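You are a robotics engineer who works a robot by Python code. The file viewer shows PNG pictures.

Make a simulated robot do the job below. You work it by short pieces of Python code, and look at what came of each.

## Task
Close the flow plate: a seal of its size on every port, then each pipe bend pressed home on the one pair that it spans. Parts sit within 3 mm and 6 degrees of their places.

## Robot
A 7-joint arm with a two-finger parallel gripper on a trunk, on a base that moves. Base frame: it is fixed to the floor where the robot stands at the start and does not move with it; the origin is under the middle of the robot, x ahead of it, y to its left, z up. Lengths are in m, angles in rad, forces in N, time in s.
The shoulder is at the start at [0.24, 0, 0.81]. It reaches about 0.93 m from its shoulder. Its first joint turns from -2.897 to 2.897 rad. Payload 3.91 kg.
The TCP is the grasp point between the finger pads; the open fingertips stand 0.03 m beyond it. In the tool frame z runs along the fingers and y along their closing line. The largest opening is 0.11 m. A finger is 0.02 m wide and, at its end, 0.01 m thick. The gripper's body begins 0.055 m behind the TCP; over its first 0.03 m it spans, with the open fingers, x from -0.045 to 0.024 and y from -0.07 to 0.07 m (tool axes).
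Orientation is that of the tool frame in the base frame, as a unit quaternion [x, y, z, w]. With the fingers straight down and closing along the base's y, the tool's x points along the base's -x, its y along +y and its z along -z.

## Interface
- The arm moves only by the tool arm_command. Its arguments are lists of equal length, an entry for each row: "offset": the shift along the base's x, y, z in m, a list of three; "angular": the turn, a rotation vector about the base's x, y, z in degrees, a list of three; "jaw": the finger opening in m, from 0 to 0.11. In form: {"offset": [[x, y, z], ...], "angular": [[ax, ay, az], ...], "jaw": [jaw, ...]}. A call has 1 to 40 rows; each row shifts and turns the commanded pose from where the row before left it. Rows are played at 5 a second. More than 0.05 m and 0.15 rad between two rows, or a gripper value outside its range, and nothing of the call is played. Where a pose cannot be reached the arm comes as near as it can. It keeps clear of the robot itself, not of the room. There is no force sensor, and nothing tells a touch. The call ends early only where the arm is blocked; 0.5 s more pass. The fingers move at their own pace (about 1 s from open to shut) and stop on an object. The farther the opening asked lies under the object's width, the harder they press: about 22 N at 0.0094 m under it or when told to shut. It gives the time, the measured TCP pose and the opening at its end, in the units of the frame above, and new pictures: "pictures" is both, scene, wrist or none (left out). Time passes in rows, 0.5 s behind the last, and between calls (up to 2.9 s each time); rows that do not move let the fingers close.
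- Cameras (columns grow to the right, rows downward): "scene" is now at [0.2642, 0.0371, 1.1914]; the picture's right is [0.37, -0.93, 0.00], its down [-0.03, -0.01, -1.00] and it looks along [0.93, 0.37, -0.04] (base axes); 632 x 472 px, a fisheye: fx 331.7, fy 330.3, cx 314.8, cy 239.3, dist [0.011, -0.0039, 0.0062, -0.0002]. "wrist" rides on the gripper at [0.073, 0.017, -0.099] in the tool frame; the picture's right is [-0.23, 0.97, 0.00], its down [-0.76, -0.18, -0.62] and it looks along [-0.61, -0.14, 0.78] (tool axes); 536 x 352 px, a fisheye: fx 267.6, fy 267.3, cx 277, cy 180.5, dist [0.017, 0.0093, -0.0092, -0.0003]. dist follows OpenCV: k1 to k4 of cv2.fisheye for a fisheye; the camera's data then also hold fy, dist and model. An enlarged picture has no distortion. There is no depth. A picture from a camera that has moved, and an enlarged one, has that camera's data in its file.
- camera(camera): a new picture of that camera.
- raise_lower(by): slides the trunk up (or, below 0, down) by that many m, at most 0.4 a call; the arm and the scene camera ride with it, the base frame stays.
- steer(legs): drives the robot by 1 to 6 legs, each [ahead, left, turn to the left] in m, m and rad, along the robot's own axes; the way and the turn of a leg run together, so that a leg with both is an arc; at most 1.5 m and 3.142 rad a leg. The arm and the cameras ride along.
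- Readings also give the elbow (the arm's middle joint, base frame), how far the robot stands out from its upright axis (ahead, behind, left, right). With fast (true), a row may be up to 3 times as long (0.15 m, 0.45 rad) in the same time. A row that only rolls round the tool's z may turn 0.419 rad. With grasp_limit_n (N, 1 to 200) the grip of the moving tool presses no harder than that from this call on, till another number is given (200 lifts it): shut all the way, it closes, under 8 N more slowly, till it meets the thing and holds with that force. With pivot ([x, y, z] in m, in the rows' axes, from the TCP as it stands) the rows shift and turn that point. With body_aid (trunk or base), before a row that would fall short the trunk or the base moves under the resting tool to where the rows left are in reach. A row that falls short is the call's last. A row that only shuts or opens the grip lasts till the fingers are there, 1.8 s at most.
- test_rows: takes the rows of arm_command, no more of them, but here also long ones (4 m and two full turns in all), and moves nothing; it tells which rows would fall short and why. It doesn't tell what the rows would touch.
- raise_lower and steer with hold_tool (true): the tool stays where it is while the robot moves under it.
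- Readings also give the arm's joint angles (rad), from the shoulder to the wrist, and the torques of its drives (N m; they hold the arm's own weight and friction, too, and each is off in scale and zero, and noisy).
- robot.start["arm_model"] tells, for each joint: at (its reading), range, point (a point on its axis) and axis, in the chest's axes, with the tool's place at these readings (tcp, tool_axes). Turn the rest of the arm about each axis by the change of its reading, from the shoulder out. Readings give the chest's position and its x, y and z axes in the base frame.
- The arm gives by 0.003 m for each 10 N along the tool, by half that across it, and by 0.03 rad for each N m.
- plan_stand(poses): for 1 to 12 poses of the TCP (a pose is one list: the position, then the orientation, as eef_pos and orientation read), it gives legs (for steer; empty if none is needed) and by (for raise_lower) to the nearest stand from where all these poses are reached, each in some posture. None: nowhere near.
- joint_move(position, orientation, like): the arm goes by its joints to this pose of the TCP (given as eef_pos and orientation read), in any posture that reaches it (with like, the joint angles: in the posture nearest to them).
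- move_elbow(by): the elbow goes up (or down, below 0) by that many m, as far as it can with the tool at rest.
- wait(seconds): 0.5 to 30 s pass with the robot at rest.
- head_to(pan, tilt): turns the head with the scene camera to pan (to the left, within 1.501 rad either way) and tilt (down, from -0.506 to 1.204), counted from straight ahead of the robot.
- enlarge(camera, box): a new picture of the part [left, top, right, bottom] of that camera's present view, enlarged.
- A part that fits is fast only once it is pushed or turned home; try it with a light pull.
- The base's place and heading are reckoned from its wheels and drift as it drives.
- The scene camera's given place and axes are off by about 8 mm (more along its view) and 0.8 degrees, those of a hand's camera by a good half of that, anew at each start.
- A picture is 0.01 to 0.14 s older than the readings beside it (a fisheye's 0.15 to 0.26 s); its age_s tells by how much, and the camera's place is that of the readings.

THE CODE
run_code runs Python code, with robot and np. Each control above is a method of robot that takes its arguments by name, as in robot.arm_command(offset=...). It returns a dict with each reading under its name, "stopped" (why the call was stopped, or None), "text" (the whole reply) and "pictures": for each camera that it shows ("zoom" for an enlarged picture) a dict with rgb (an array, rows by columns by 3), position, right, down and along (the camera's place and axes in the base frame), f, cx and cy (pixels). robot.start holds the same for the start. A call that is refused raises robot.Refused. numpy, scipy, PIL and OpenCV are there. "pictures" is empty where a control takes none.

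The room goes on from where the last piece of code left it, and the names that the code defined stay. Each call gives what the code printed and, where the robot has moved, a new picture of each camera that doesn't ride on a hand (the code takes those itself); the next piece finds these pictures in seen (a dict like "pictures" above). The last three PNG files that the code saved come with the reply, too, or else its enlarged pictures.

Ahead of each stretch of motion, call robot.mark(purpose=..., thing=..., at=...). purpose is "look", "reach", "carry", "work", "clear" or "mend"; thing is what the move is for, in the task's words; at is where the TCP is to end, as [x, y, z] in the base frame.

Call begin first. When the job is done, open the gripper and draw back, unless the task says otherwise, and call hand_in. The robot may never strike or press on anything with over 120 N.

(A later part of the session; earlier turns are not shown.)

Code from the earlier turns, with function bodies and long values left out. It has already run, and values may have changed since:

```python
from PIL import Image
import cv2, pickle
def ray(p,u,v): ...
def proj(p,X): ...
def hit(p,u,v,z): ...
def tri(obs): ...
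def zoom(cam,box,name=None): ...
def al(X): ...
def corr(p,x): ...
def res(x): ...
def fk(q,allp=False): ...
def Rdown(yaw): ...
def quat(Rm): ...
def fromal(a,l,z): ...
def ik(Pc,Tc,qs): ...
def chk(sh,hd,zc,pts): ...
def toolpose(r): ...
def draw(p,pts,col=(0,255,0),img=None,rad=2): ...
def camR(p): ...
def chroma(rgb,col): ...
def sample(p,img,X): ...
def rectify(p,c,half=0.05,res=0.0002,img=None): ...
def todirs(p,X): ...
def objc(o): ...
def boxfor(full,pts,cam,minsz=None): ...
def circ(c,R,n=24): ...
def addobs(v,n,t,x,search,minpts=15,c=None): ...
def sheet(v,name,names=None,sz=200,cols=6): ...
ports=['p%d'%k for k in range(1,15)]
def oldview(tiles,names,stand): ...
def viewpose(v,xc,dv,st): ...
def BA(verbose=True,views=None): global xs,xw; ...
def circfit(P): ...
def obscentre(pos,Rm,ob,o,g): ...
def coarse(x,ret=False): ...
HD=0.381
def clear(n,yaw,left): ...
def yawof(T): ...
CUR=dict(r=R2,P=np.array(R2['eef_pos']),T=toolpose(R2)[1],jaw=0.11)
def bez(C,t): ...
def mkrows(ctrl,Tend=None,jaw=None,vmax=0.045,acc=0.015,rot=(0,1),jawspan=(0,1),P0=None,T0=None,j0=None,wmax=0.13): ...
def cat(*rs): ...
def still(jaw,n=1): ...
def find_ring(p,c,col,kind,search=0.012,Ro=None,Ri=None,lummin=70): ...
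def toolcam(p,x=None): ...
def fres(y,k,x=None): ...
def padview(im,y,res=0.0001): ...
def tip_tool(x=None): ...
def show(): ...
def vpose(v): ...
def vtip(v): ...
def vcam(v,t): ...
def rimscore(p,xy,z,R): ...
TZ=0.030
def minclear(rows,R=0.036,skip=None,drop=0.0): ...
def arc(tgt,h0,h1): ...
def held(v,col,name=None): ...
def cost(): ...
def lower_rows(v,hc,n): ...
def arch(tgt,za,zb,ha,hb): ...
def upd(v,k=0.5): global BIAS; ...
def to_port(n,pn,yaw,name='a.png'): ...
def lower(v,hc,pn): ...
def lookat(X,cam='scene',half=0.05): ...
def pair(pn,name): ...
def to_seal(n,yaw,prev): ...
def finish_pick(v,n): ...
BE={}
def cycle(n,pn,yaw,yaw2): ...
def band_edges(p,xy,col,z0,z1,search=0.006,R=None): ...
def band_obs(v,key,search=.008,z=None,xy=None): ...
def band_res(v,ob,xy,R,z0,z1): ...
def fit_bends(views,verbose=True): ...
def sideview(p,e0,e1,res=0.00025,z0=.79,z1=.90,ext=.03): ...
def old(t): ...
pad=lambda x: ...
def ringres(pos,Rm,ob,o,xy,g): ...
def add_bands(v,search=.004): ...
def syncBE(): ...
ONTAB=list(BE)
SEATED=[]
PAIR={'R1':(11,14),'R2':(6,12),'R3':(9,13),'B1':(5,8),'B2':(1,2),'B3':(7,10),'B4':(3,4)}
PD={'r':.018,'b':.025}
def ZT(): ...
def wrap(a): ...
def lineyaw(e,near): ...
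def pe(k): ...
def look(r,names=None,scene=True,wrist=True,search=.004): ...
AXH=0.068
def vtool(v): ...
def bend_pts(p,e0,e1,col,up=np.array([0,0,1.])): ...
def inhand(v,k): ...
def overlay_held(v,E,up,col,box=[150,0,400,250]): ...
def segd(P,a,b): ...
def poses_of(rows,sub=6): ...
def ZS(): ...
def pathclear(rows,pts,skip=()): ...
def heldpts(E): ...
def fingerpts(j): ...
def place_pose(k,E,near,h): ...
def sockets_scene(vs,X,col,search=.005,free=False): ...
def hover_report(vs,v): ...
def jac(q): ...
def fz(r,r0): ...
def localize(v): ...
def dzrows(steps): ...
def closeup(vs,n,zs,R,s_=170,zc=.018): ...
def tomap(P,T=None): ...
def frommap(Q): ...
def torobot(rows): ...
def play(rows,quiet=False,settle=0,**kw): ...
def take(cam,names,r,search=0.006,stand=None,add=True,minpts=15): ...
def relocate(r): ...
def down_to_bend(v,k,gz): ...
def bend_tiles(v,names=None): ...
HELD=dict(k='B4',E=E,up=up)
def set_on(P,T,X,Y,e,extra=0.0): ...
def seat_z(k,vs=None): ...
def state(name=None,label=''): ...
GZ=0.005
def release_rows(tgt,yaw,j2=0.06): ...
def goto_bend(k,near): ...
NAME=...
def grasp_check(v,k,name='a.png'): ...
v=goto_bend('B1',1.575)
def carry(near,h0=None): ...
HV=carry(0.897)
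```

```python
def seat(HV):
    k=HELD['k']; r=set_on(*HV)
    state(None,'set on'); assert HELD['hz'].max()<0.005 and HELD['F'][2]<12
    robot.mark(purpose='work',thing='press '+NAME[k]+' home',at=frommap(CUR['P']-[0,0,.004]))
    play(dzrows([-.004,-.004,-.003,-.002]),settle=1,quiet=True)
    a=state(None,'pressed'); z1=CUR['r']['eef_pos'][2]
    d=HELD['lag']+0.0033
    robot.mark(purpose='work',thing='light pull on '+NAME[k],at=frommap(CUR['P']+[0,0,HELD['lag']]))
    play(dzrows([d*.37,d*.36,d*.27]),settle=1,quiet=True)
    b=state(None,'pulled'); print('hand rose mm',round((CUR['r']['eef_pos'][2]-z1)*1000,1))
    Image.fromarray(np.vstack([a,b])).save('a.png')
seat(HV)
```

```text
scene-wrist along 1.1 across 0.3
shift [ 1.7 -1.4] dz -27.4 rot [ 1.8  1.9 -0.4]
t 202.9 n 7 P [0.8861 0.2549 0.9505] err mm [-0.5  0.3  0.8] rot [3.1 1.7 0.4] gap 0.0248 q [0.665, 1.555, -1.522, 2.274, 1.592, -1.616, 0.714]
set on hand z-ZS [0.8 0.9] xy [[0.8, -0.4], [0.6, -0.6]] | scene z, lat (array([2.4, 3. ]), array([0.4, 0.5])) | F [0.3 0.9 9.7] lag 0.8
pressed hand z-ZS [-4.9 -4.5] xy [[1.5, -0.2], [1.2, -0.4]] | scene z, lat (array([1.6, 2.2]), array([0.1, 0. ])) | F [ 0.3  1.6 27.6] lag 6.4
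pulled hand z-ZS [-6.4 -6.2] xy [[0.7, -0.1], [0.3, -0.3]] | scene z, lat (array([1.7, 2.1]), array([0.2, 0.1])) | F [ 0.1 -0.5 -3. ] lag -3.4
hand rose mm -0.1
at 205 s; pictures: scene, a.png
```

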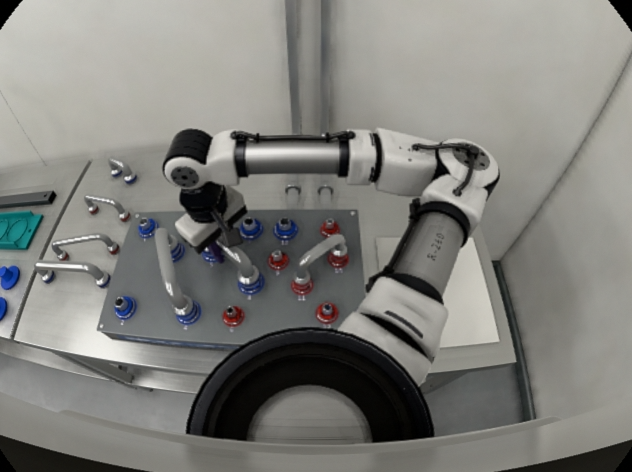

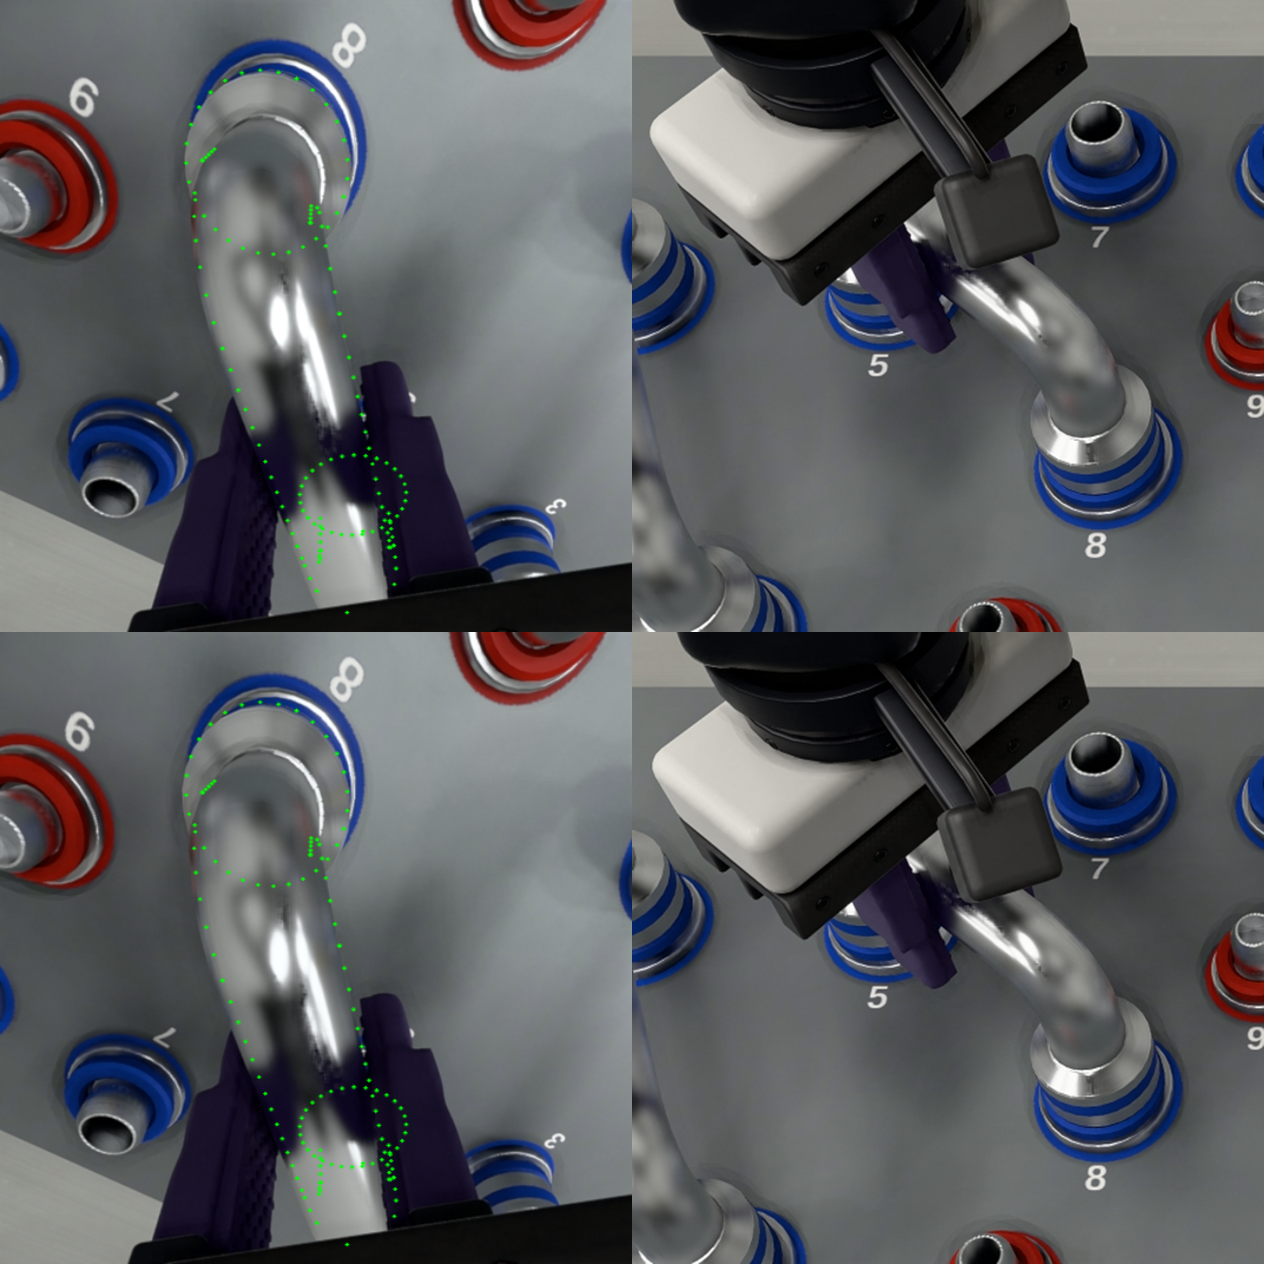

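```python
z1=CUR['r']['eef_pos'][2]
play(dzrows([.002]),settle=1,quiet=True)
state(None,'pulled'); print('hand rose mm',round((CUR['r']['eef_pos'][2]-z1)*1000,1))
rr=CUR['r']; print(rr['robot x, y, heading'], al(np.array(rr['robot x, y, heading'])))
for k in ONTAB: print(k,al(np.r_[BE[k].mean(0),0]),round(lineyaw(BE[k],HD+1.57)-HD,2),al(np.r_[pe(k).mean(0),0]),round(lineyaw(pe(k),HD+1.57)-HD,2))
chk((.595,.17),.378,1.14,[('B3',1.261,.341,.873,1.12),('B3up',1.261,.341,1.0,1.12),('B2',.9,.358,.873,1.57),('R2',.976,.344,.873,1.74),('R3',1.11,.33,.873,1.34),('1-2',.911,.135,.95,0.02),('1-2',.911,.135,.95,3.16),('6-12',.816,-.189,.95,1.63),('9-13',.972,-.23,.95,2.22),('7-10',1.01,-.15,.95,1.56)])
```

```text
pulled hand z-ZS [-5.4 -5.5] xy [[0.8, -0.0], [0.4, -0.2]] | scene z, lat (array([1.7, 2.1]), array([0.2, 0. ])) | F [1.5 0.  1. ] lag -1.8
hand rose mm 3.6
[0.4239, -0.1093, 0.378] [ 0.3544 -0.257   0.378 ]
B2 [0.8983 0.3578 0.    ] 1.58 [0.912  0.1326 0.    ] 0.02
R2 [0.975 0.344 0.   ] 1.74 [ 0.8177 -0.1901  0.    ] 1.63
R3 [1.1095 0.3286 0.    ] 1.34 [ 0.9734 -0.2313  0.    ] 2.22
B3 [1.2601 0.3403 0.    ] 1.11 [ 1.0105 -0.1518  0.    ] 1.56
B3 [ 0.15  1.51 -1.66  0.8   1.59 -1.47 -0.47] 0.0
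B3up [ 0.15  1.67 -1.57  0.8   1.65 -1.64 -0.47] 0.0
B2 [ 0.58  1.6  -1.77  2.28  1.46 -1.4   0.14] 0.0
R2 [ 0.61  1.59 -1.75  2.09  1.5  -1.4  -0.26] 0.0
R3 [ 0.52  1.55 -1.71  1.64  1.54 -1.43 -0.22] 0.0
1-2 [ 1.33  1.66 -1.55  2.43  1.64 -1.52  1.08] 0.0
1-2 [ 1.49  2.11 -1.93  2.31  2.51 -0.73  2.95] 0.671
6-12 [ 2.07  1.61 -1.55  2.09  1.61 -1.57 -1.61] 0.0
9-13 [ 1.62  1.61 -1.57  1.61  1.61 -1.57 -2.23] 0.0
7-10 [ 1.52  1.62 -1.57  1.72  1.62 -1.56 -1.36] 0.0
at 206 s; pictures: scene, 1346_zoom.png, 1347_zoom.png, 1348_zoom.png
```

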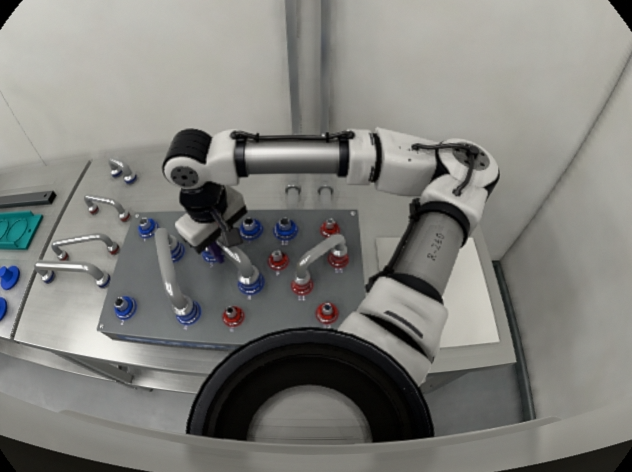

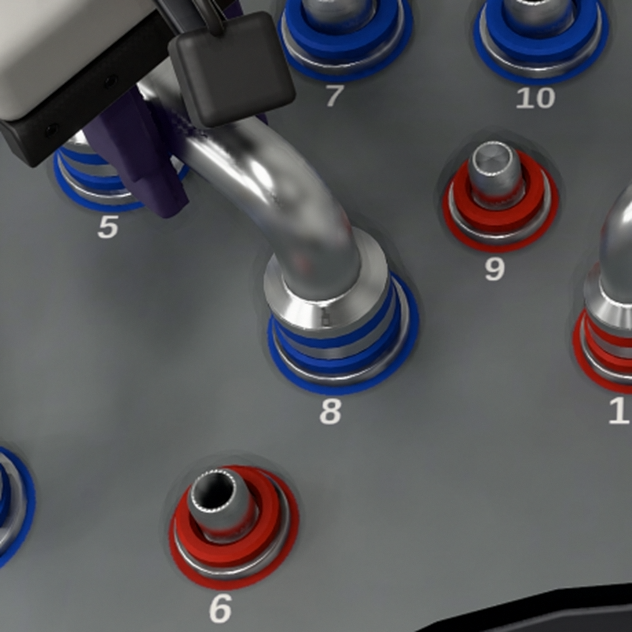

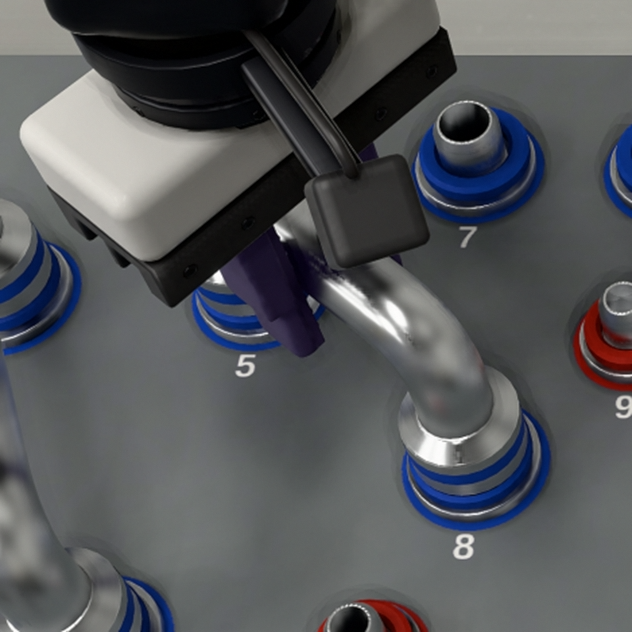

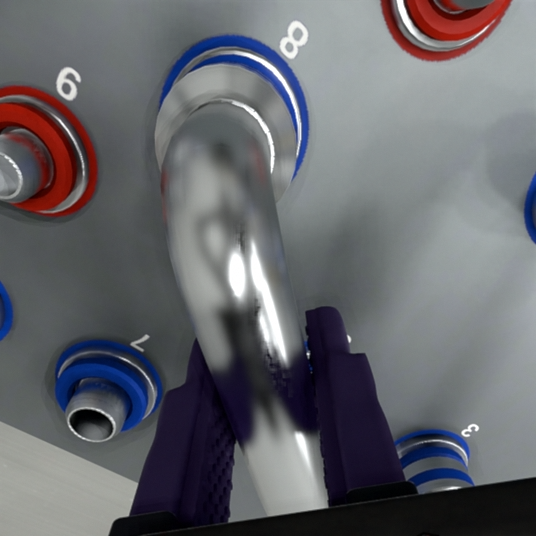

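```python
r=robot.wait(seconds=0.5); CUR['r']=r; print(r['eef_pos'],r['joint torques'],r['finger_gap'])
state('a.png','after wait');
```

```text
[0.8849, 0.2545, 0.9464] [-0.28, 15.1, 13.81, 1.15, -0.08, 0.01, 0.05] 0.0247
after wait hand z-ZS [-2.4 -2.5] xy [[0.8, -0.1], [0.5, -0.3]] | scene z, lat (array([5.9, 6.5]), array([0.1, 0. ])) | F [2.1 0.4 0.7] lag -2.0
at 206 s; pictures: scene, a.png
```

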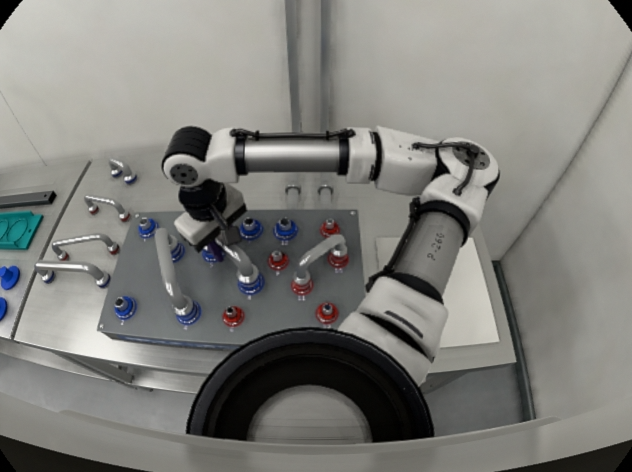

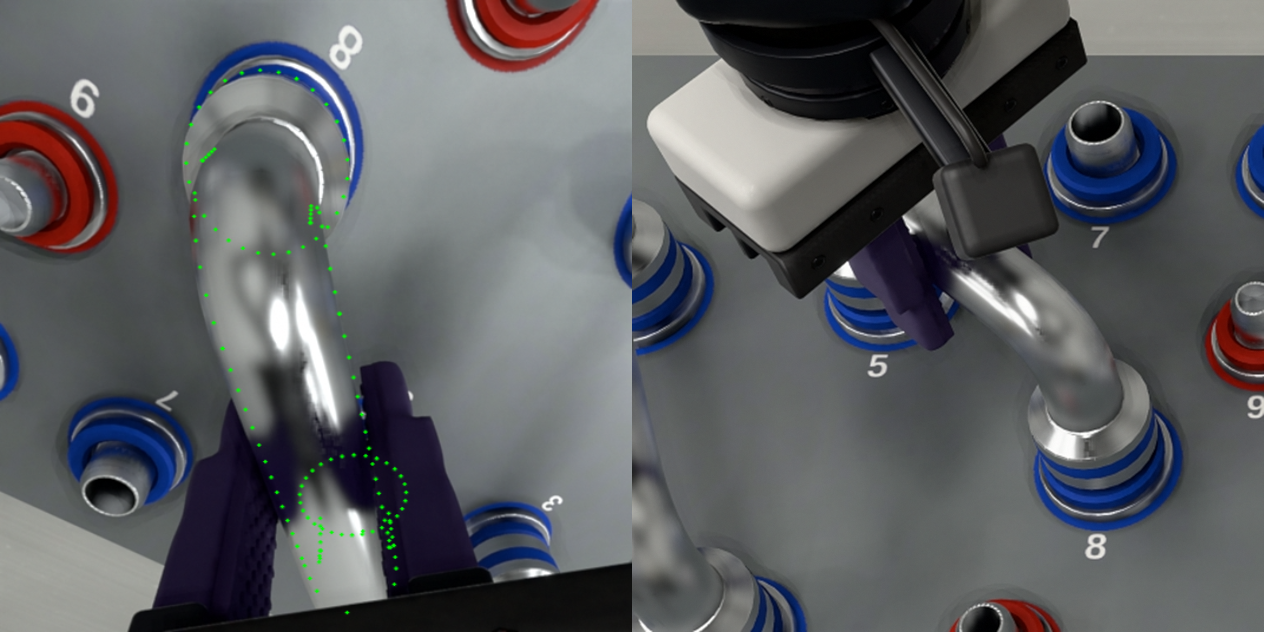

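```python
HELD['E'][:,2]-=0.0083
robot.mark(purpose='mend',thing='lift short blue pipe bend clear and press it home again',at=frommap(CUR['P']+[0,0,-.008]))
play(dzrows([.003,.006,.005,.002]),settle=1)
state(None,'lifted'); h=HELD['hz'].mean(); HELD['r0']=CUR['r']
d=-(h+0.011)
rows=dzrows(np.array([.1,.17,.17,.17,.14,.11,.08,.06])*d); rows['offset'][0][0]=-.0003
play(rows,settle=1)
a=state('a.png','pressed')
```

```text
t 207.2 n 5 P [0.8859 0.255  0.9623] err mm [-0.7  0.4 -2.1] rot [-3.  -0.3  3.2] gap 0.0247 q [0.663, 1.571, -1.494, 2.272, 1.623, -1.628, 0.714]
lifted hand z-ZS [19.4 19.3] xy [[0.3, -0.7], [-0.0, -0.9]] | scene z, lat (array([nan, nan]), array([nan, nan])) | F [0.5 0.3 0.9] lag -2.1
t 209.1 n 9 P [0.8858 0.2561 0.9404] err mm [-0.5  1.5  6.3] rot [ 0.6 -5.1  3.2] gap 0.0249 q [0.665, 1.539, -1.546, 2.276, 1.56, -1.607, 0.714]
pressed hand z-ZS [0.6 1.1] xy [[0.9, 0.0], [0.6, -0.2]] | scene z, lat (array([1.7, 2. ]), array([0.2, 0. ])) | F [ 3.4  0.6 27.4] lag 6.3
at 209 s; pictures: scene, a.png
```

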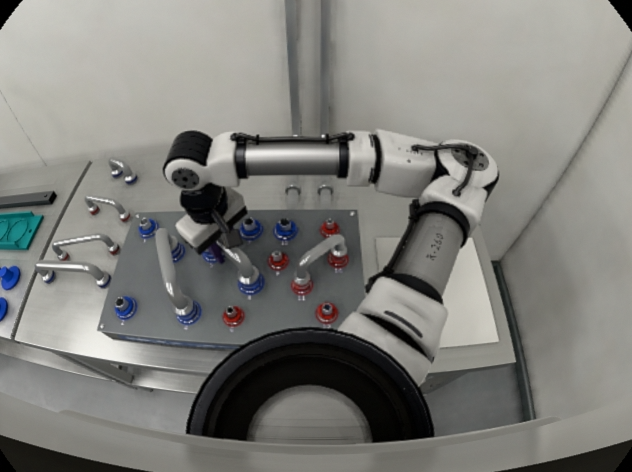

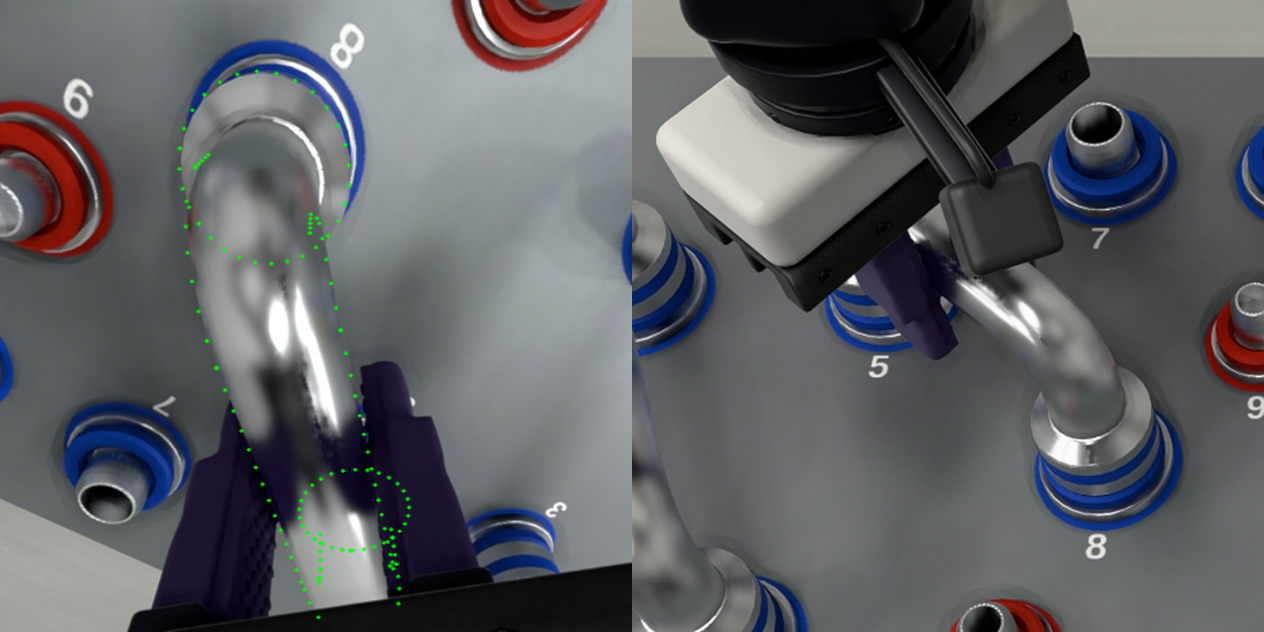

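```python
def pull(lagto=0.0033):
    k=HELD['k']; z1=CUR['r']['eef_pos'][2]; d=HELD['lag']+lagto
    robot.mark(purpose='work',thing='light pull on '+NAME[k],at=frommap(CUR['P']+[0,0,HELD['lag']]))
    play(dzrows([d*.37,d*.36,d*.27]),settle=2,quiet=True)
    b=state(None,'pulled'); print('hand rose mm',round((CUR['r']['eef_pos'][2]-z1)*1000,1)); return b
b=pull(); Image.fromarray(b).save('a.png')
print({k:seat_z(k) for k in SEATED})
```

```text
pulled hand z-ZS [-0.6 -0.4] xy [[0.6, -0.2], [0.3, -0.4]] | scene z, lat (array([1.7, 2. ]), array([0.2, 0. ])) | F [ 3.8 -0.9 -3.9] lag -3.3
hand rose mm 0.0
{'R1': (array([2.2, 2.1]), array([0.1, 0.1])), 'B4': (array([1.6, 1.8]), array([0.1, 0.2]))}
at 210 s; pictures: scene, a.png
```

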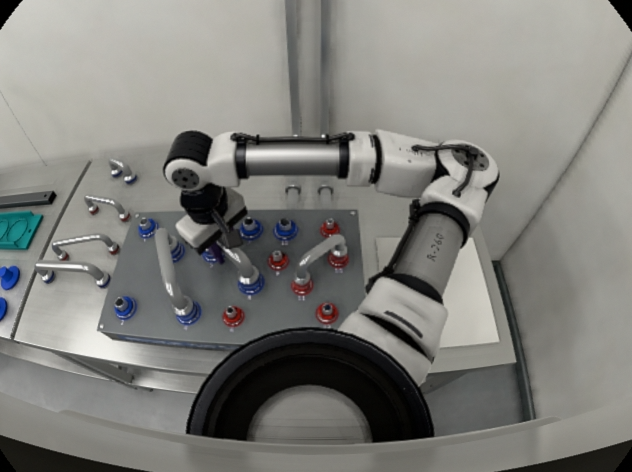

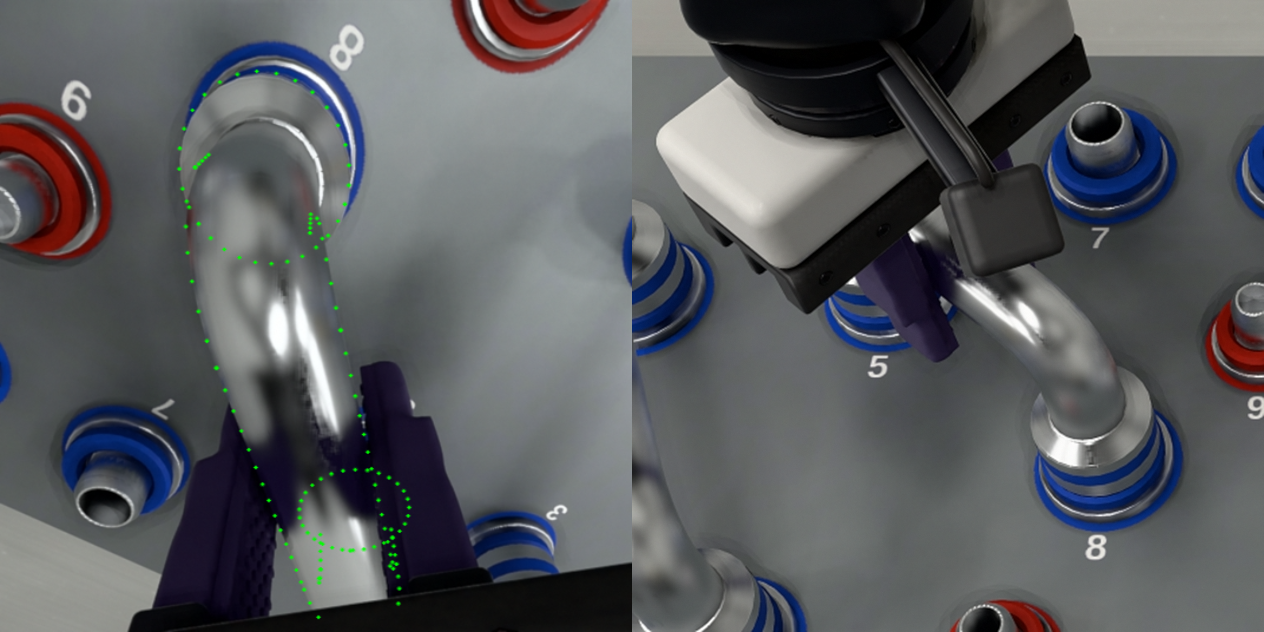

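```python
hd=CUR['r']['robot x, y, heading'][2]; leg=[-0.005,0.42,0.0]
drv=np.array([leg[0]*np.cos(hd)-leg[1]*np.sin(hd),leg[0]*np.sin(hd)+leg[1]*np.cos(hd),0])
k='R2'; yaw=lineyaw(BE[k],HD+1.74); c=BE[k].mean(0); tgt=np.r_[c,1.015]-drv
j=0.043
rows=mkrows(arch(tgt,0.99,0,1.015,1.015),Rdown(yaw),0.05,rot=(.42,1),jawspan=(.5,1),acc=0.012,j0=j)
SEATED.append('B1')
print(tgt-CUR['P'],len(rows['jaw']),pathclear(rows,fingerpts(j),skip=['B1']),robot.test_rows(**torobot(rows))['text'])
robot.mark(purpose='clear',thing='pipe bend on ports 5 and 8',at=frommap(CUR['P']))
play(still(j),quiet=True)
robot.mark(purpose='reach',thing=NAME[k],at=frommap(np.r_[c,ZT()+AXH+GZ]))
r=play(rows)
r=robot.steer(legs=[leg]); print(r['text'])
r=robot.wait(seconds=0.5); CUR['r']=r
relocate(r)
vs,v=look(r); BA(); syncBE()
P,T=tomap(*toolpose(r)); CUR['P']=P+[0,0,.001]; CUR['T']=T; print(P,vtool(v)[0],BE[k].mean(0))
Image.fromarray(v['full']['rgb']).resize((1072,704)).save('a.png'); sheet(vs,'c.png',sz=150,cols=8)
```

```text
[0.0547 0.0341 0.0713] 18 [(35.7, 'p8'), (38.9, 'p5'), (45.6, 'p7')] every row is in reach
t 214.9 n 18 P [0.9383 0.2895 1.0135] err mm [-2.6  0.8 -1.5] rot [-1.7  1.   4.6] gap 0.0499 q [0.586, 1.6, -1.368, 2.046, 1.691, -1.74, -0.272]
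time: 218.9
eef_pos: [0.7765, 0.6782, 1.0133]
orientation: [0.873, -0.487, 0.0, 0.002]
finger_gap: 0.0499
joint angles: [0.586, 1.6, -1.368, 2.046, 1.691, -1.74, -0.272]
joint torques: [-0.28, 15.9, 12.85, 0.31, -0.08, -0.02, 0.05]
elbow: [0.841, 0.3279, 1.1568]
trunk travel left (down, up): [-0.652, 0.031]
robot x, y, heading: [0.259, 0.2777, 0.382]
stands out: [0.688, 0.34, 0.34, 0.34]
chest position: [0.3892, 0.3318, 1.1363]
chest axes: [[0.928, 0.3726, -0.0002], [-0.3726, 0.928, -0.0002], [0.0001, 0.0002, 1.0]]
head pan, tilt: [0.0, 0.949]
['p1', 'p6', 'p10', 'p12', 'p13']
[-0.0012  0.0009 -0.0013] [ 0.   0.  -0.1  0.  -0.   0.  -0.1 -0.1  0.2  0.1]
scene ['p1', 'p3', 'p6', 'p8', 'p10', 'p11', 'p12', 'p13', 'p14', 'B2_0', 'B2_1', 'R2_0', 'R2_1', 'R3_0', 'R3_1', 'B3_0', 'B3_1']
wrist ['R2_0', 'R3_0', 'R3_1']
it 2 rms [0.4 0.4 0.6 0.6 0.3 0.4 0.5 0.5 0.5 0.4 0.5 0.4 0.4 0.4 0.4 0.4 0.5 0.4 0.4 0.3 0.4 0.3 0.6 0.5 0.4 0.4 0.4 0.3 0.3 0.5 0.4 0.5 0.2 0.6 0.2 0.3 0.3 0.2 0.3
 0.4 0.2 0.2 0.3 0.3 0.4 0.3 0.4 0.3 0.3 0.2 0.3 0.3 0.5 0.4 0.3 0.4 0.2 0.3]
xs [  3.9963   9.863    1.07   -12.113   -7.7647  -3.9992] 
  sd [0.4396 0.8919 1.1812 0.545  0.6435 0.6415]
xw [-0.3196 -3.0534  0.4834  2.9659  6.1287  2.4338] 
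  sd [0.2324 0.8807 1.0813 0.4853 0.563  0.5896]
G [861.4277 803.3759   7.9237  20.5759  25.6571  15.8451  20.8535   9.9541  13.4135] sd [1.3874 1.3893 0.0388]
stands {0: array([ 0.0012, -0.0071, -0.0096]), 1: array([-0.,  0.,  0.]), 2: array([ 0.0002,  0.0003, -0.0005]), 3: array([-0.0008,  0.0009, -0.0011])}
wrist [-0.2  0.3 -2.1 -0.   0.2  1.3]
wrist [ 0.4  0.3  1.1  0.8 -0.6 -0.5]
scene [-0.2  0.1 -0.  -0.  -0.2 -0.1]
wrist [ 0.1  0.8 -1.4 -0.   0.3  0.3]
scene [ 0.1 -0.   0.  -0.   0.5 -0.1]
wrist [-0.3  0.  -0.1 -0.6  0.8 -0.1]
[0.776  0.6794 1.0134] [0.777  0.6801 1.0128] [0.7813 0.6772]
at 219 s; pictures: scene, a.png, c.png
```

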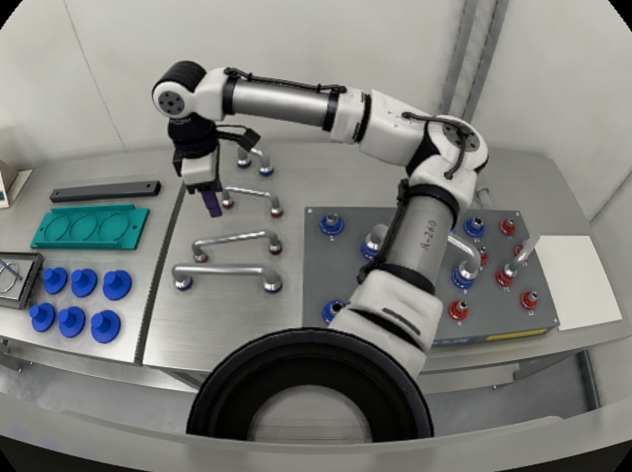

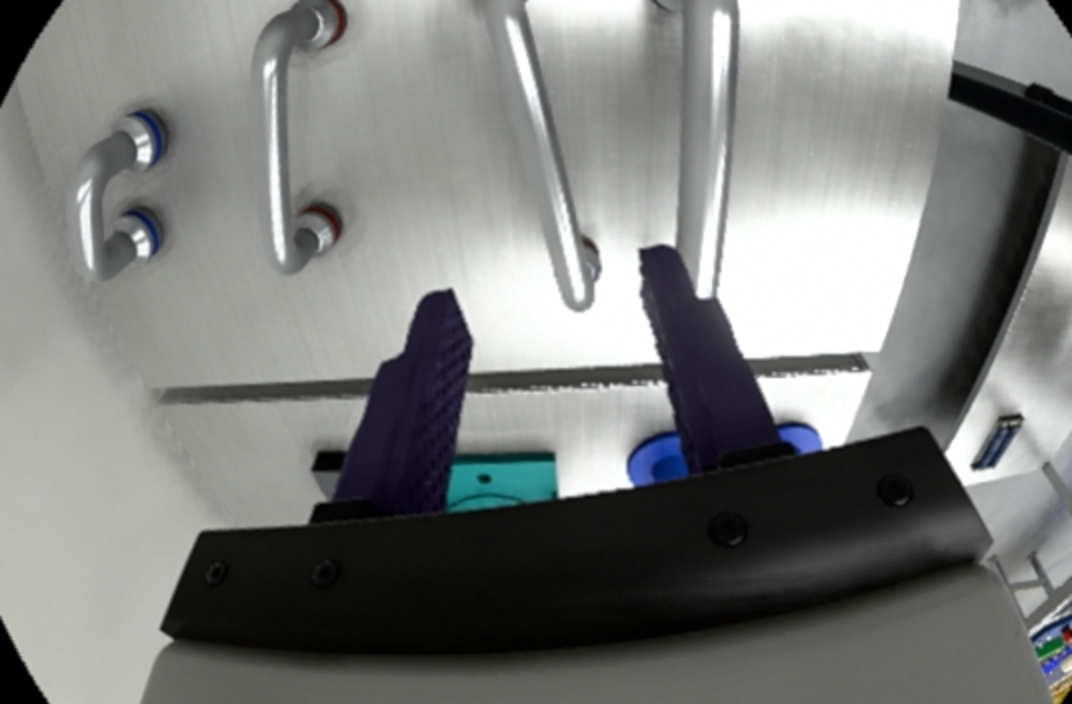

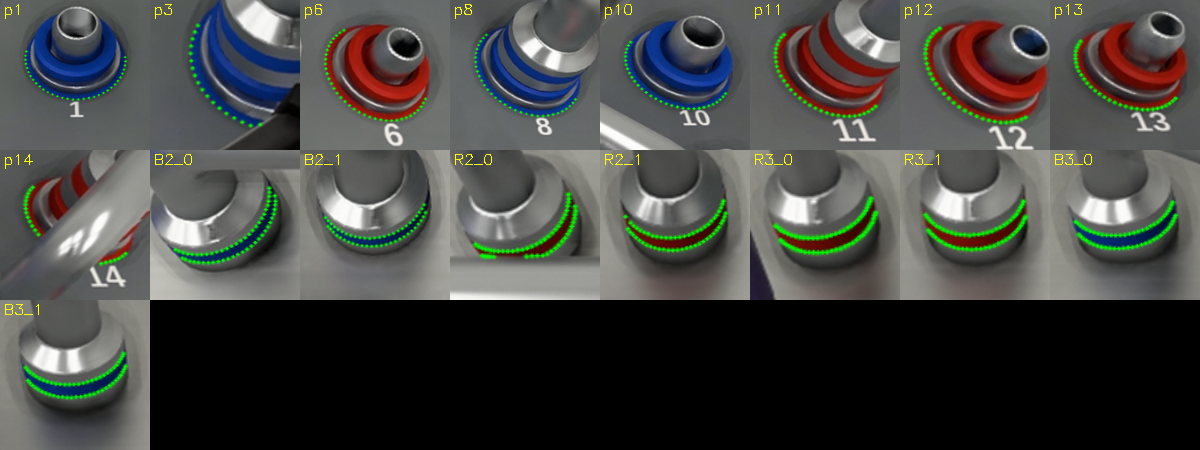

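```python
grasp_check(v,'R2')
```

```text
shift [   4.3   -2.9 -138.9] rot [ 2.7 -0.3  0.2]
t 222.1 n 10 P [0.7799 0.6763 0.8754] err mm [-0.4 -0.2 -0.1] rot [-2.7  0.3 -1.9] gap 0.0396 q [0.621, 1.422, -1.637, 2.058, 1.408, -1.585, -0.302]
wrist ['B2_0', 'R2_0', 'R3_0', 'R3_1']
[[ 86.8  -0.6  74.4]
 [-85.7  -0.6  74. ]] [ 0.0025  0.0011 -1.    ] [-1.1  0.6 -1.1  0.   1.5 -0.5]
at 222 s; pictures: scene, a.png
```

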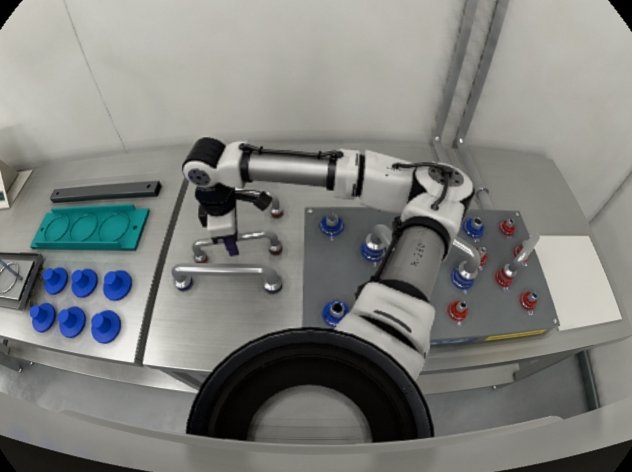

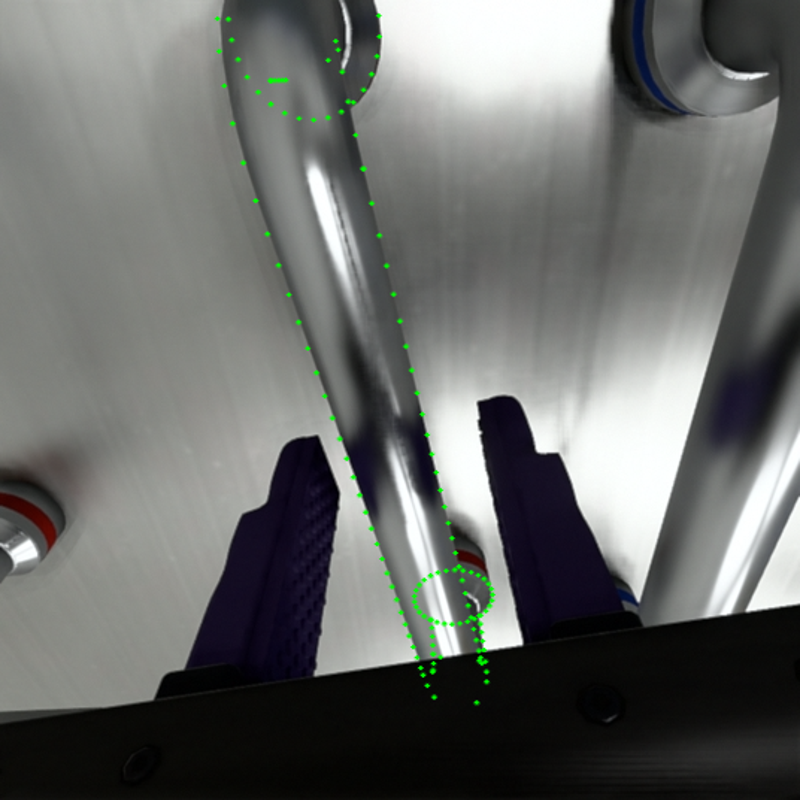

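```python
HV=carry(1.63)
```

```text
20 0.945 1.11 1.08 [(15.4, 'sR1'), (17.1, 'sB4'), (24.5, 'B2')] every row is in reach
gap 0.0176
t 227.4 n 22 P [0.8304 0.1235 0.9761] err mm [ 0.8  0.3 -1.5] rot [ 2.3 -3.8  2.9] gap 0.0176 q [2.033, 1.6, -1.459, 2.068, 1.651, -1.649, -1.592]
scene ['p1', 'p2', 'p3', 'p4', 'p5', 'p6', 'p8', 'p10', 'p12', 'p13', 'B2_0', 'B2_1', 'R3_0', 'R3_1', 'B3_0', 'B3_1']
wrist ['p7', 'p8', 'p9', 'p10', 'p11']
wrist: port - socket [[-1.6, -0.3], [-1.2, -0.0]] over top [10.5 10.9]
scene: port - socket [[-1.3, -1.1], [-1.1, -0.5]]  dv [ 0.4 -1.5 -0.1  0.1  0.2  0.9]
at 227 s; pictures: scene, a.png, b.png
```

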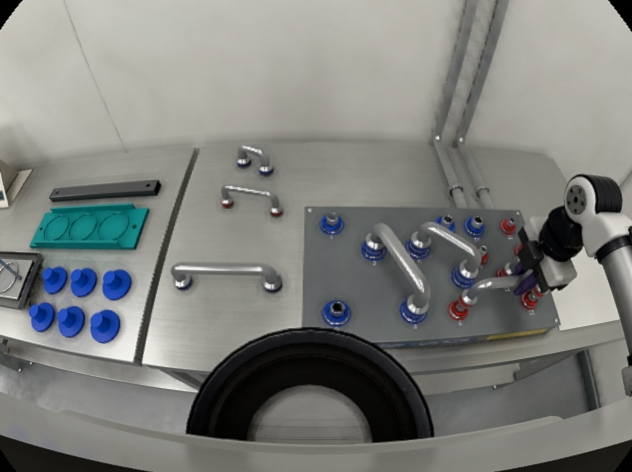

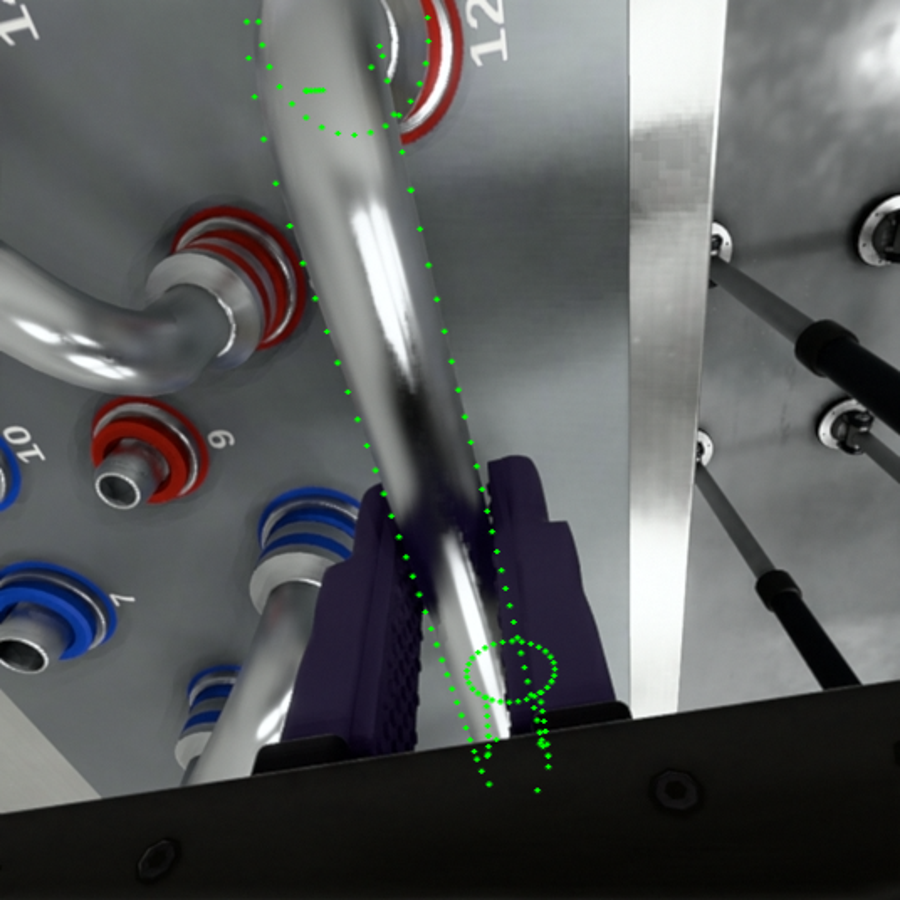

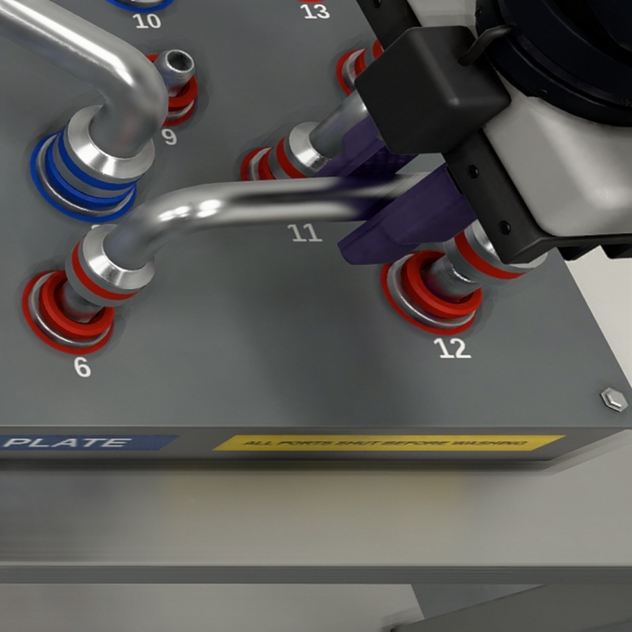

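```python
def seat(HV):
    k=HELD['k']; r=set_on(*HV,extra=-0.001)
    state(None,'set on'); assert HELD['hz'].max()<0.006 and HELD['F'][2]<14
    robot.mark(purpose='work',thing='press '+NAME[k]+' home',at=frommap(CUR['P']-[0,0,.004]))
    play(dzrows([-.004,-.004,-.003,-.002]),settle=2,quiet=True)
    a=state(None,'pressed'); b=pull(0.0031)
    Image.fromarray(np.vstack([a,b])).save('a.png')
seat(HV)
```

```text
scene-wrist along -0.6 across 0.5
shift [-1.2 -0.1] dz -25.7 rot [-4.5  4.5 -2.5]
t 228.9 n 7 P [0.8299 0.1221 0.9564] err mm [ 1.5 -1.   4.5] rot [-1.  -5.7  4.5] gap 0.0176 q [2.032, 1.573, -1.513, 2.075, 1.597, -1.623, -1.59]
set on hand z-ZS [6.2 6.1] xy [[0.8, -0.9], [0.5, -1.1]] | scene z, lat (array([6.7, 6.5]), array([0.1, 0.5])) | F [ 0.5 -0.2 14. ] lag 4.5
Traceback (most recent call last):
  File "code74", line 9, in <module>
    seat(HV)
    ~~~~^^^^
  File "code74", line 4, in seat
    state(None,'set on'); assert HELD['hz'].max()<0.006 and HELD['F'][2]<14
                                 ^^^^^^^^^^^^^^^^^^^^^^^^^^^^^^^^^^^^^^^^^^
AssertionError
at 229 s; pictures: scene, 1637_zoom.png, 1638_zoom.png, 1639_zoom.png
```

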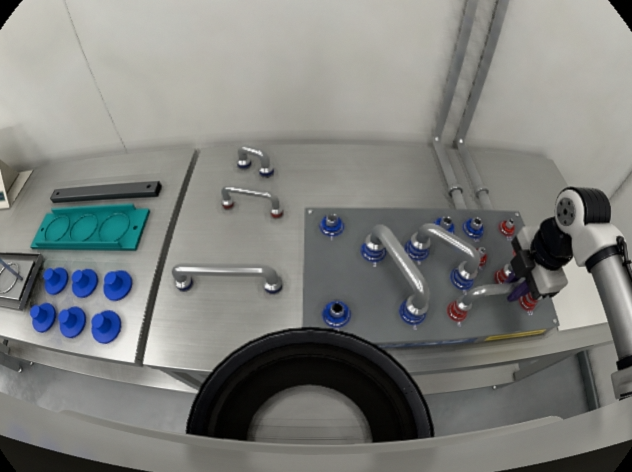

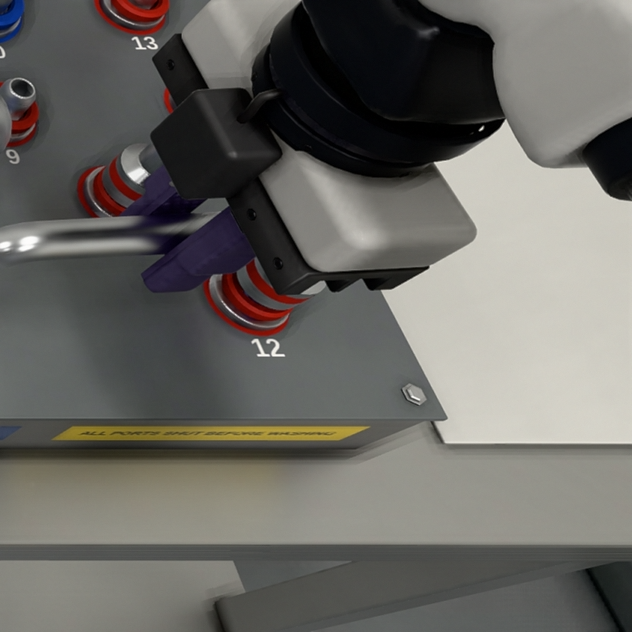

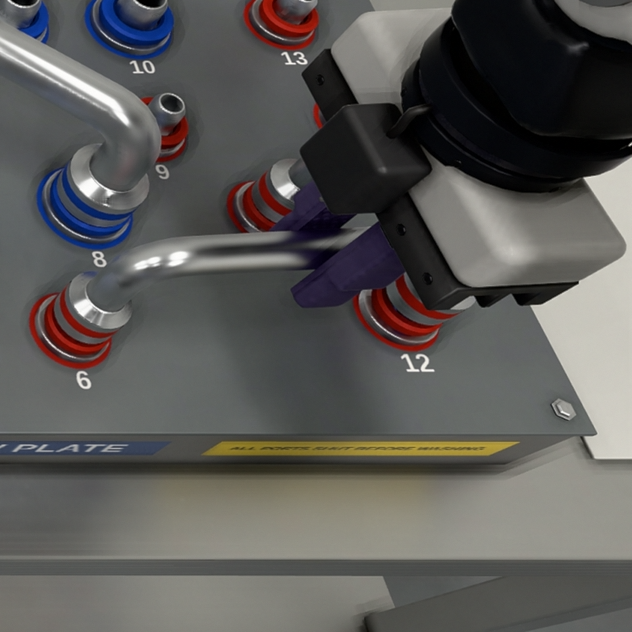

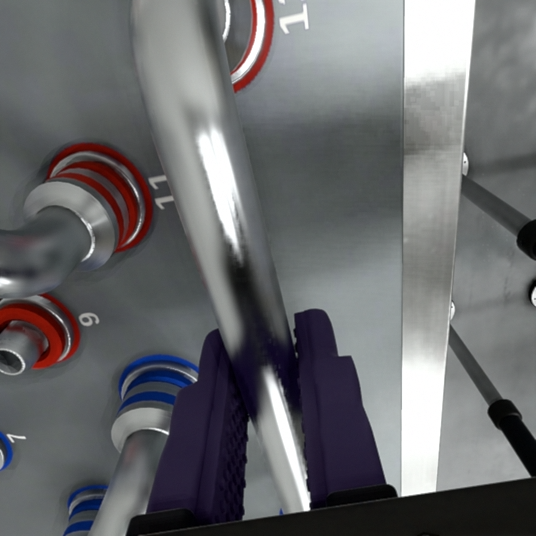

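```python
robot.mark(purpose='work',thing='press '+NAME['R2']+' home',at=frommap(CUR['P']-[0,0,.001]))
play(dzrows([-.004,-.004,-.003,-.002]),settle=2)
a=state('a.png','pressed')
```

```text
t 230.2 n 6 P [0.831  0.1221 0.9459] err mm [ 2.6 -1.   7. ] rot [-0.4 -8.5  5.6] gap 0.0176 q [2.033, 1.557, -1.531, 2.075, 1.573, -1.613, -1.59]
pressed hand z-ZS [-3.8 -4.5] xy [[1.6, -1.1], [1.3, -1.3]] | scene z, lat (array([2.2, 1.3]), array([0.1, 0.9])) | F [ 1.3 -0.1 25.6] lag 7.0
at 230 s; pictures: scene, a.png
```

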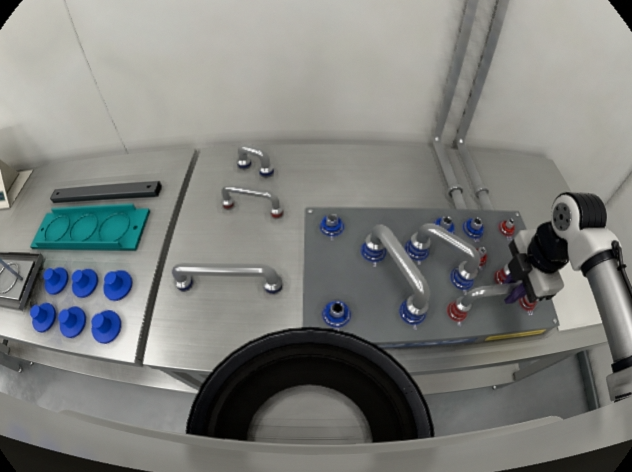

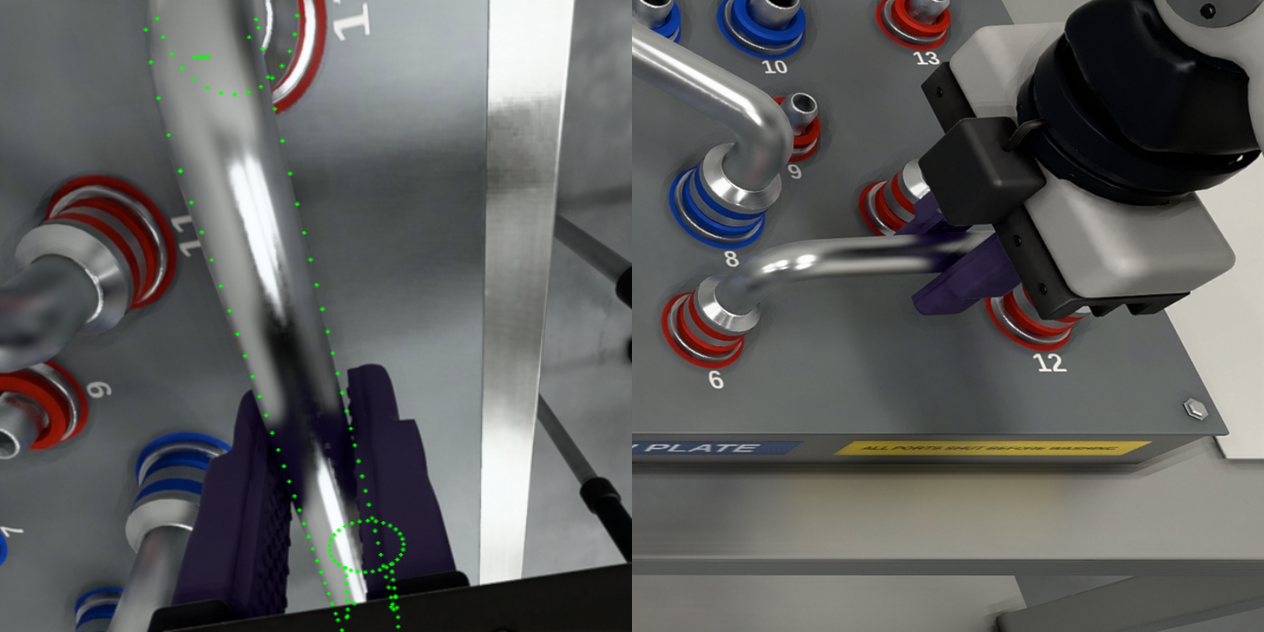

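```python
b=pull(0.0031); Image.fromarray(b).save('a.png')
```

```text
pulled hand z-ZS [-4.  -4.3] xy [[1.3, -1.1], [0.9, -1.3]] | scene z, lat (array([2.2, 1.4]), array([0. , 0.8])) | F [ 2.4 -0.4 -4.8] lag -3.0
hand rose mm 0.1
at 231 s; pictures: scene, a.png
```

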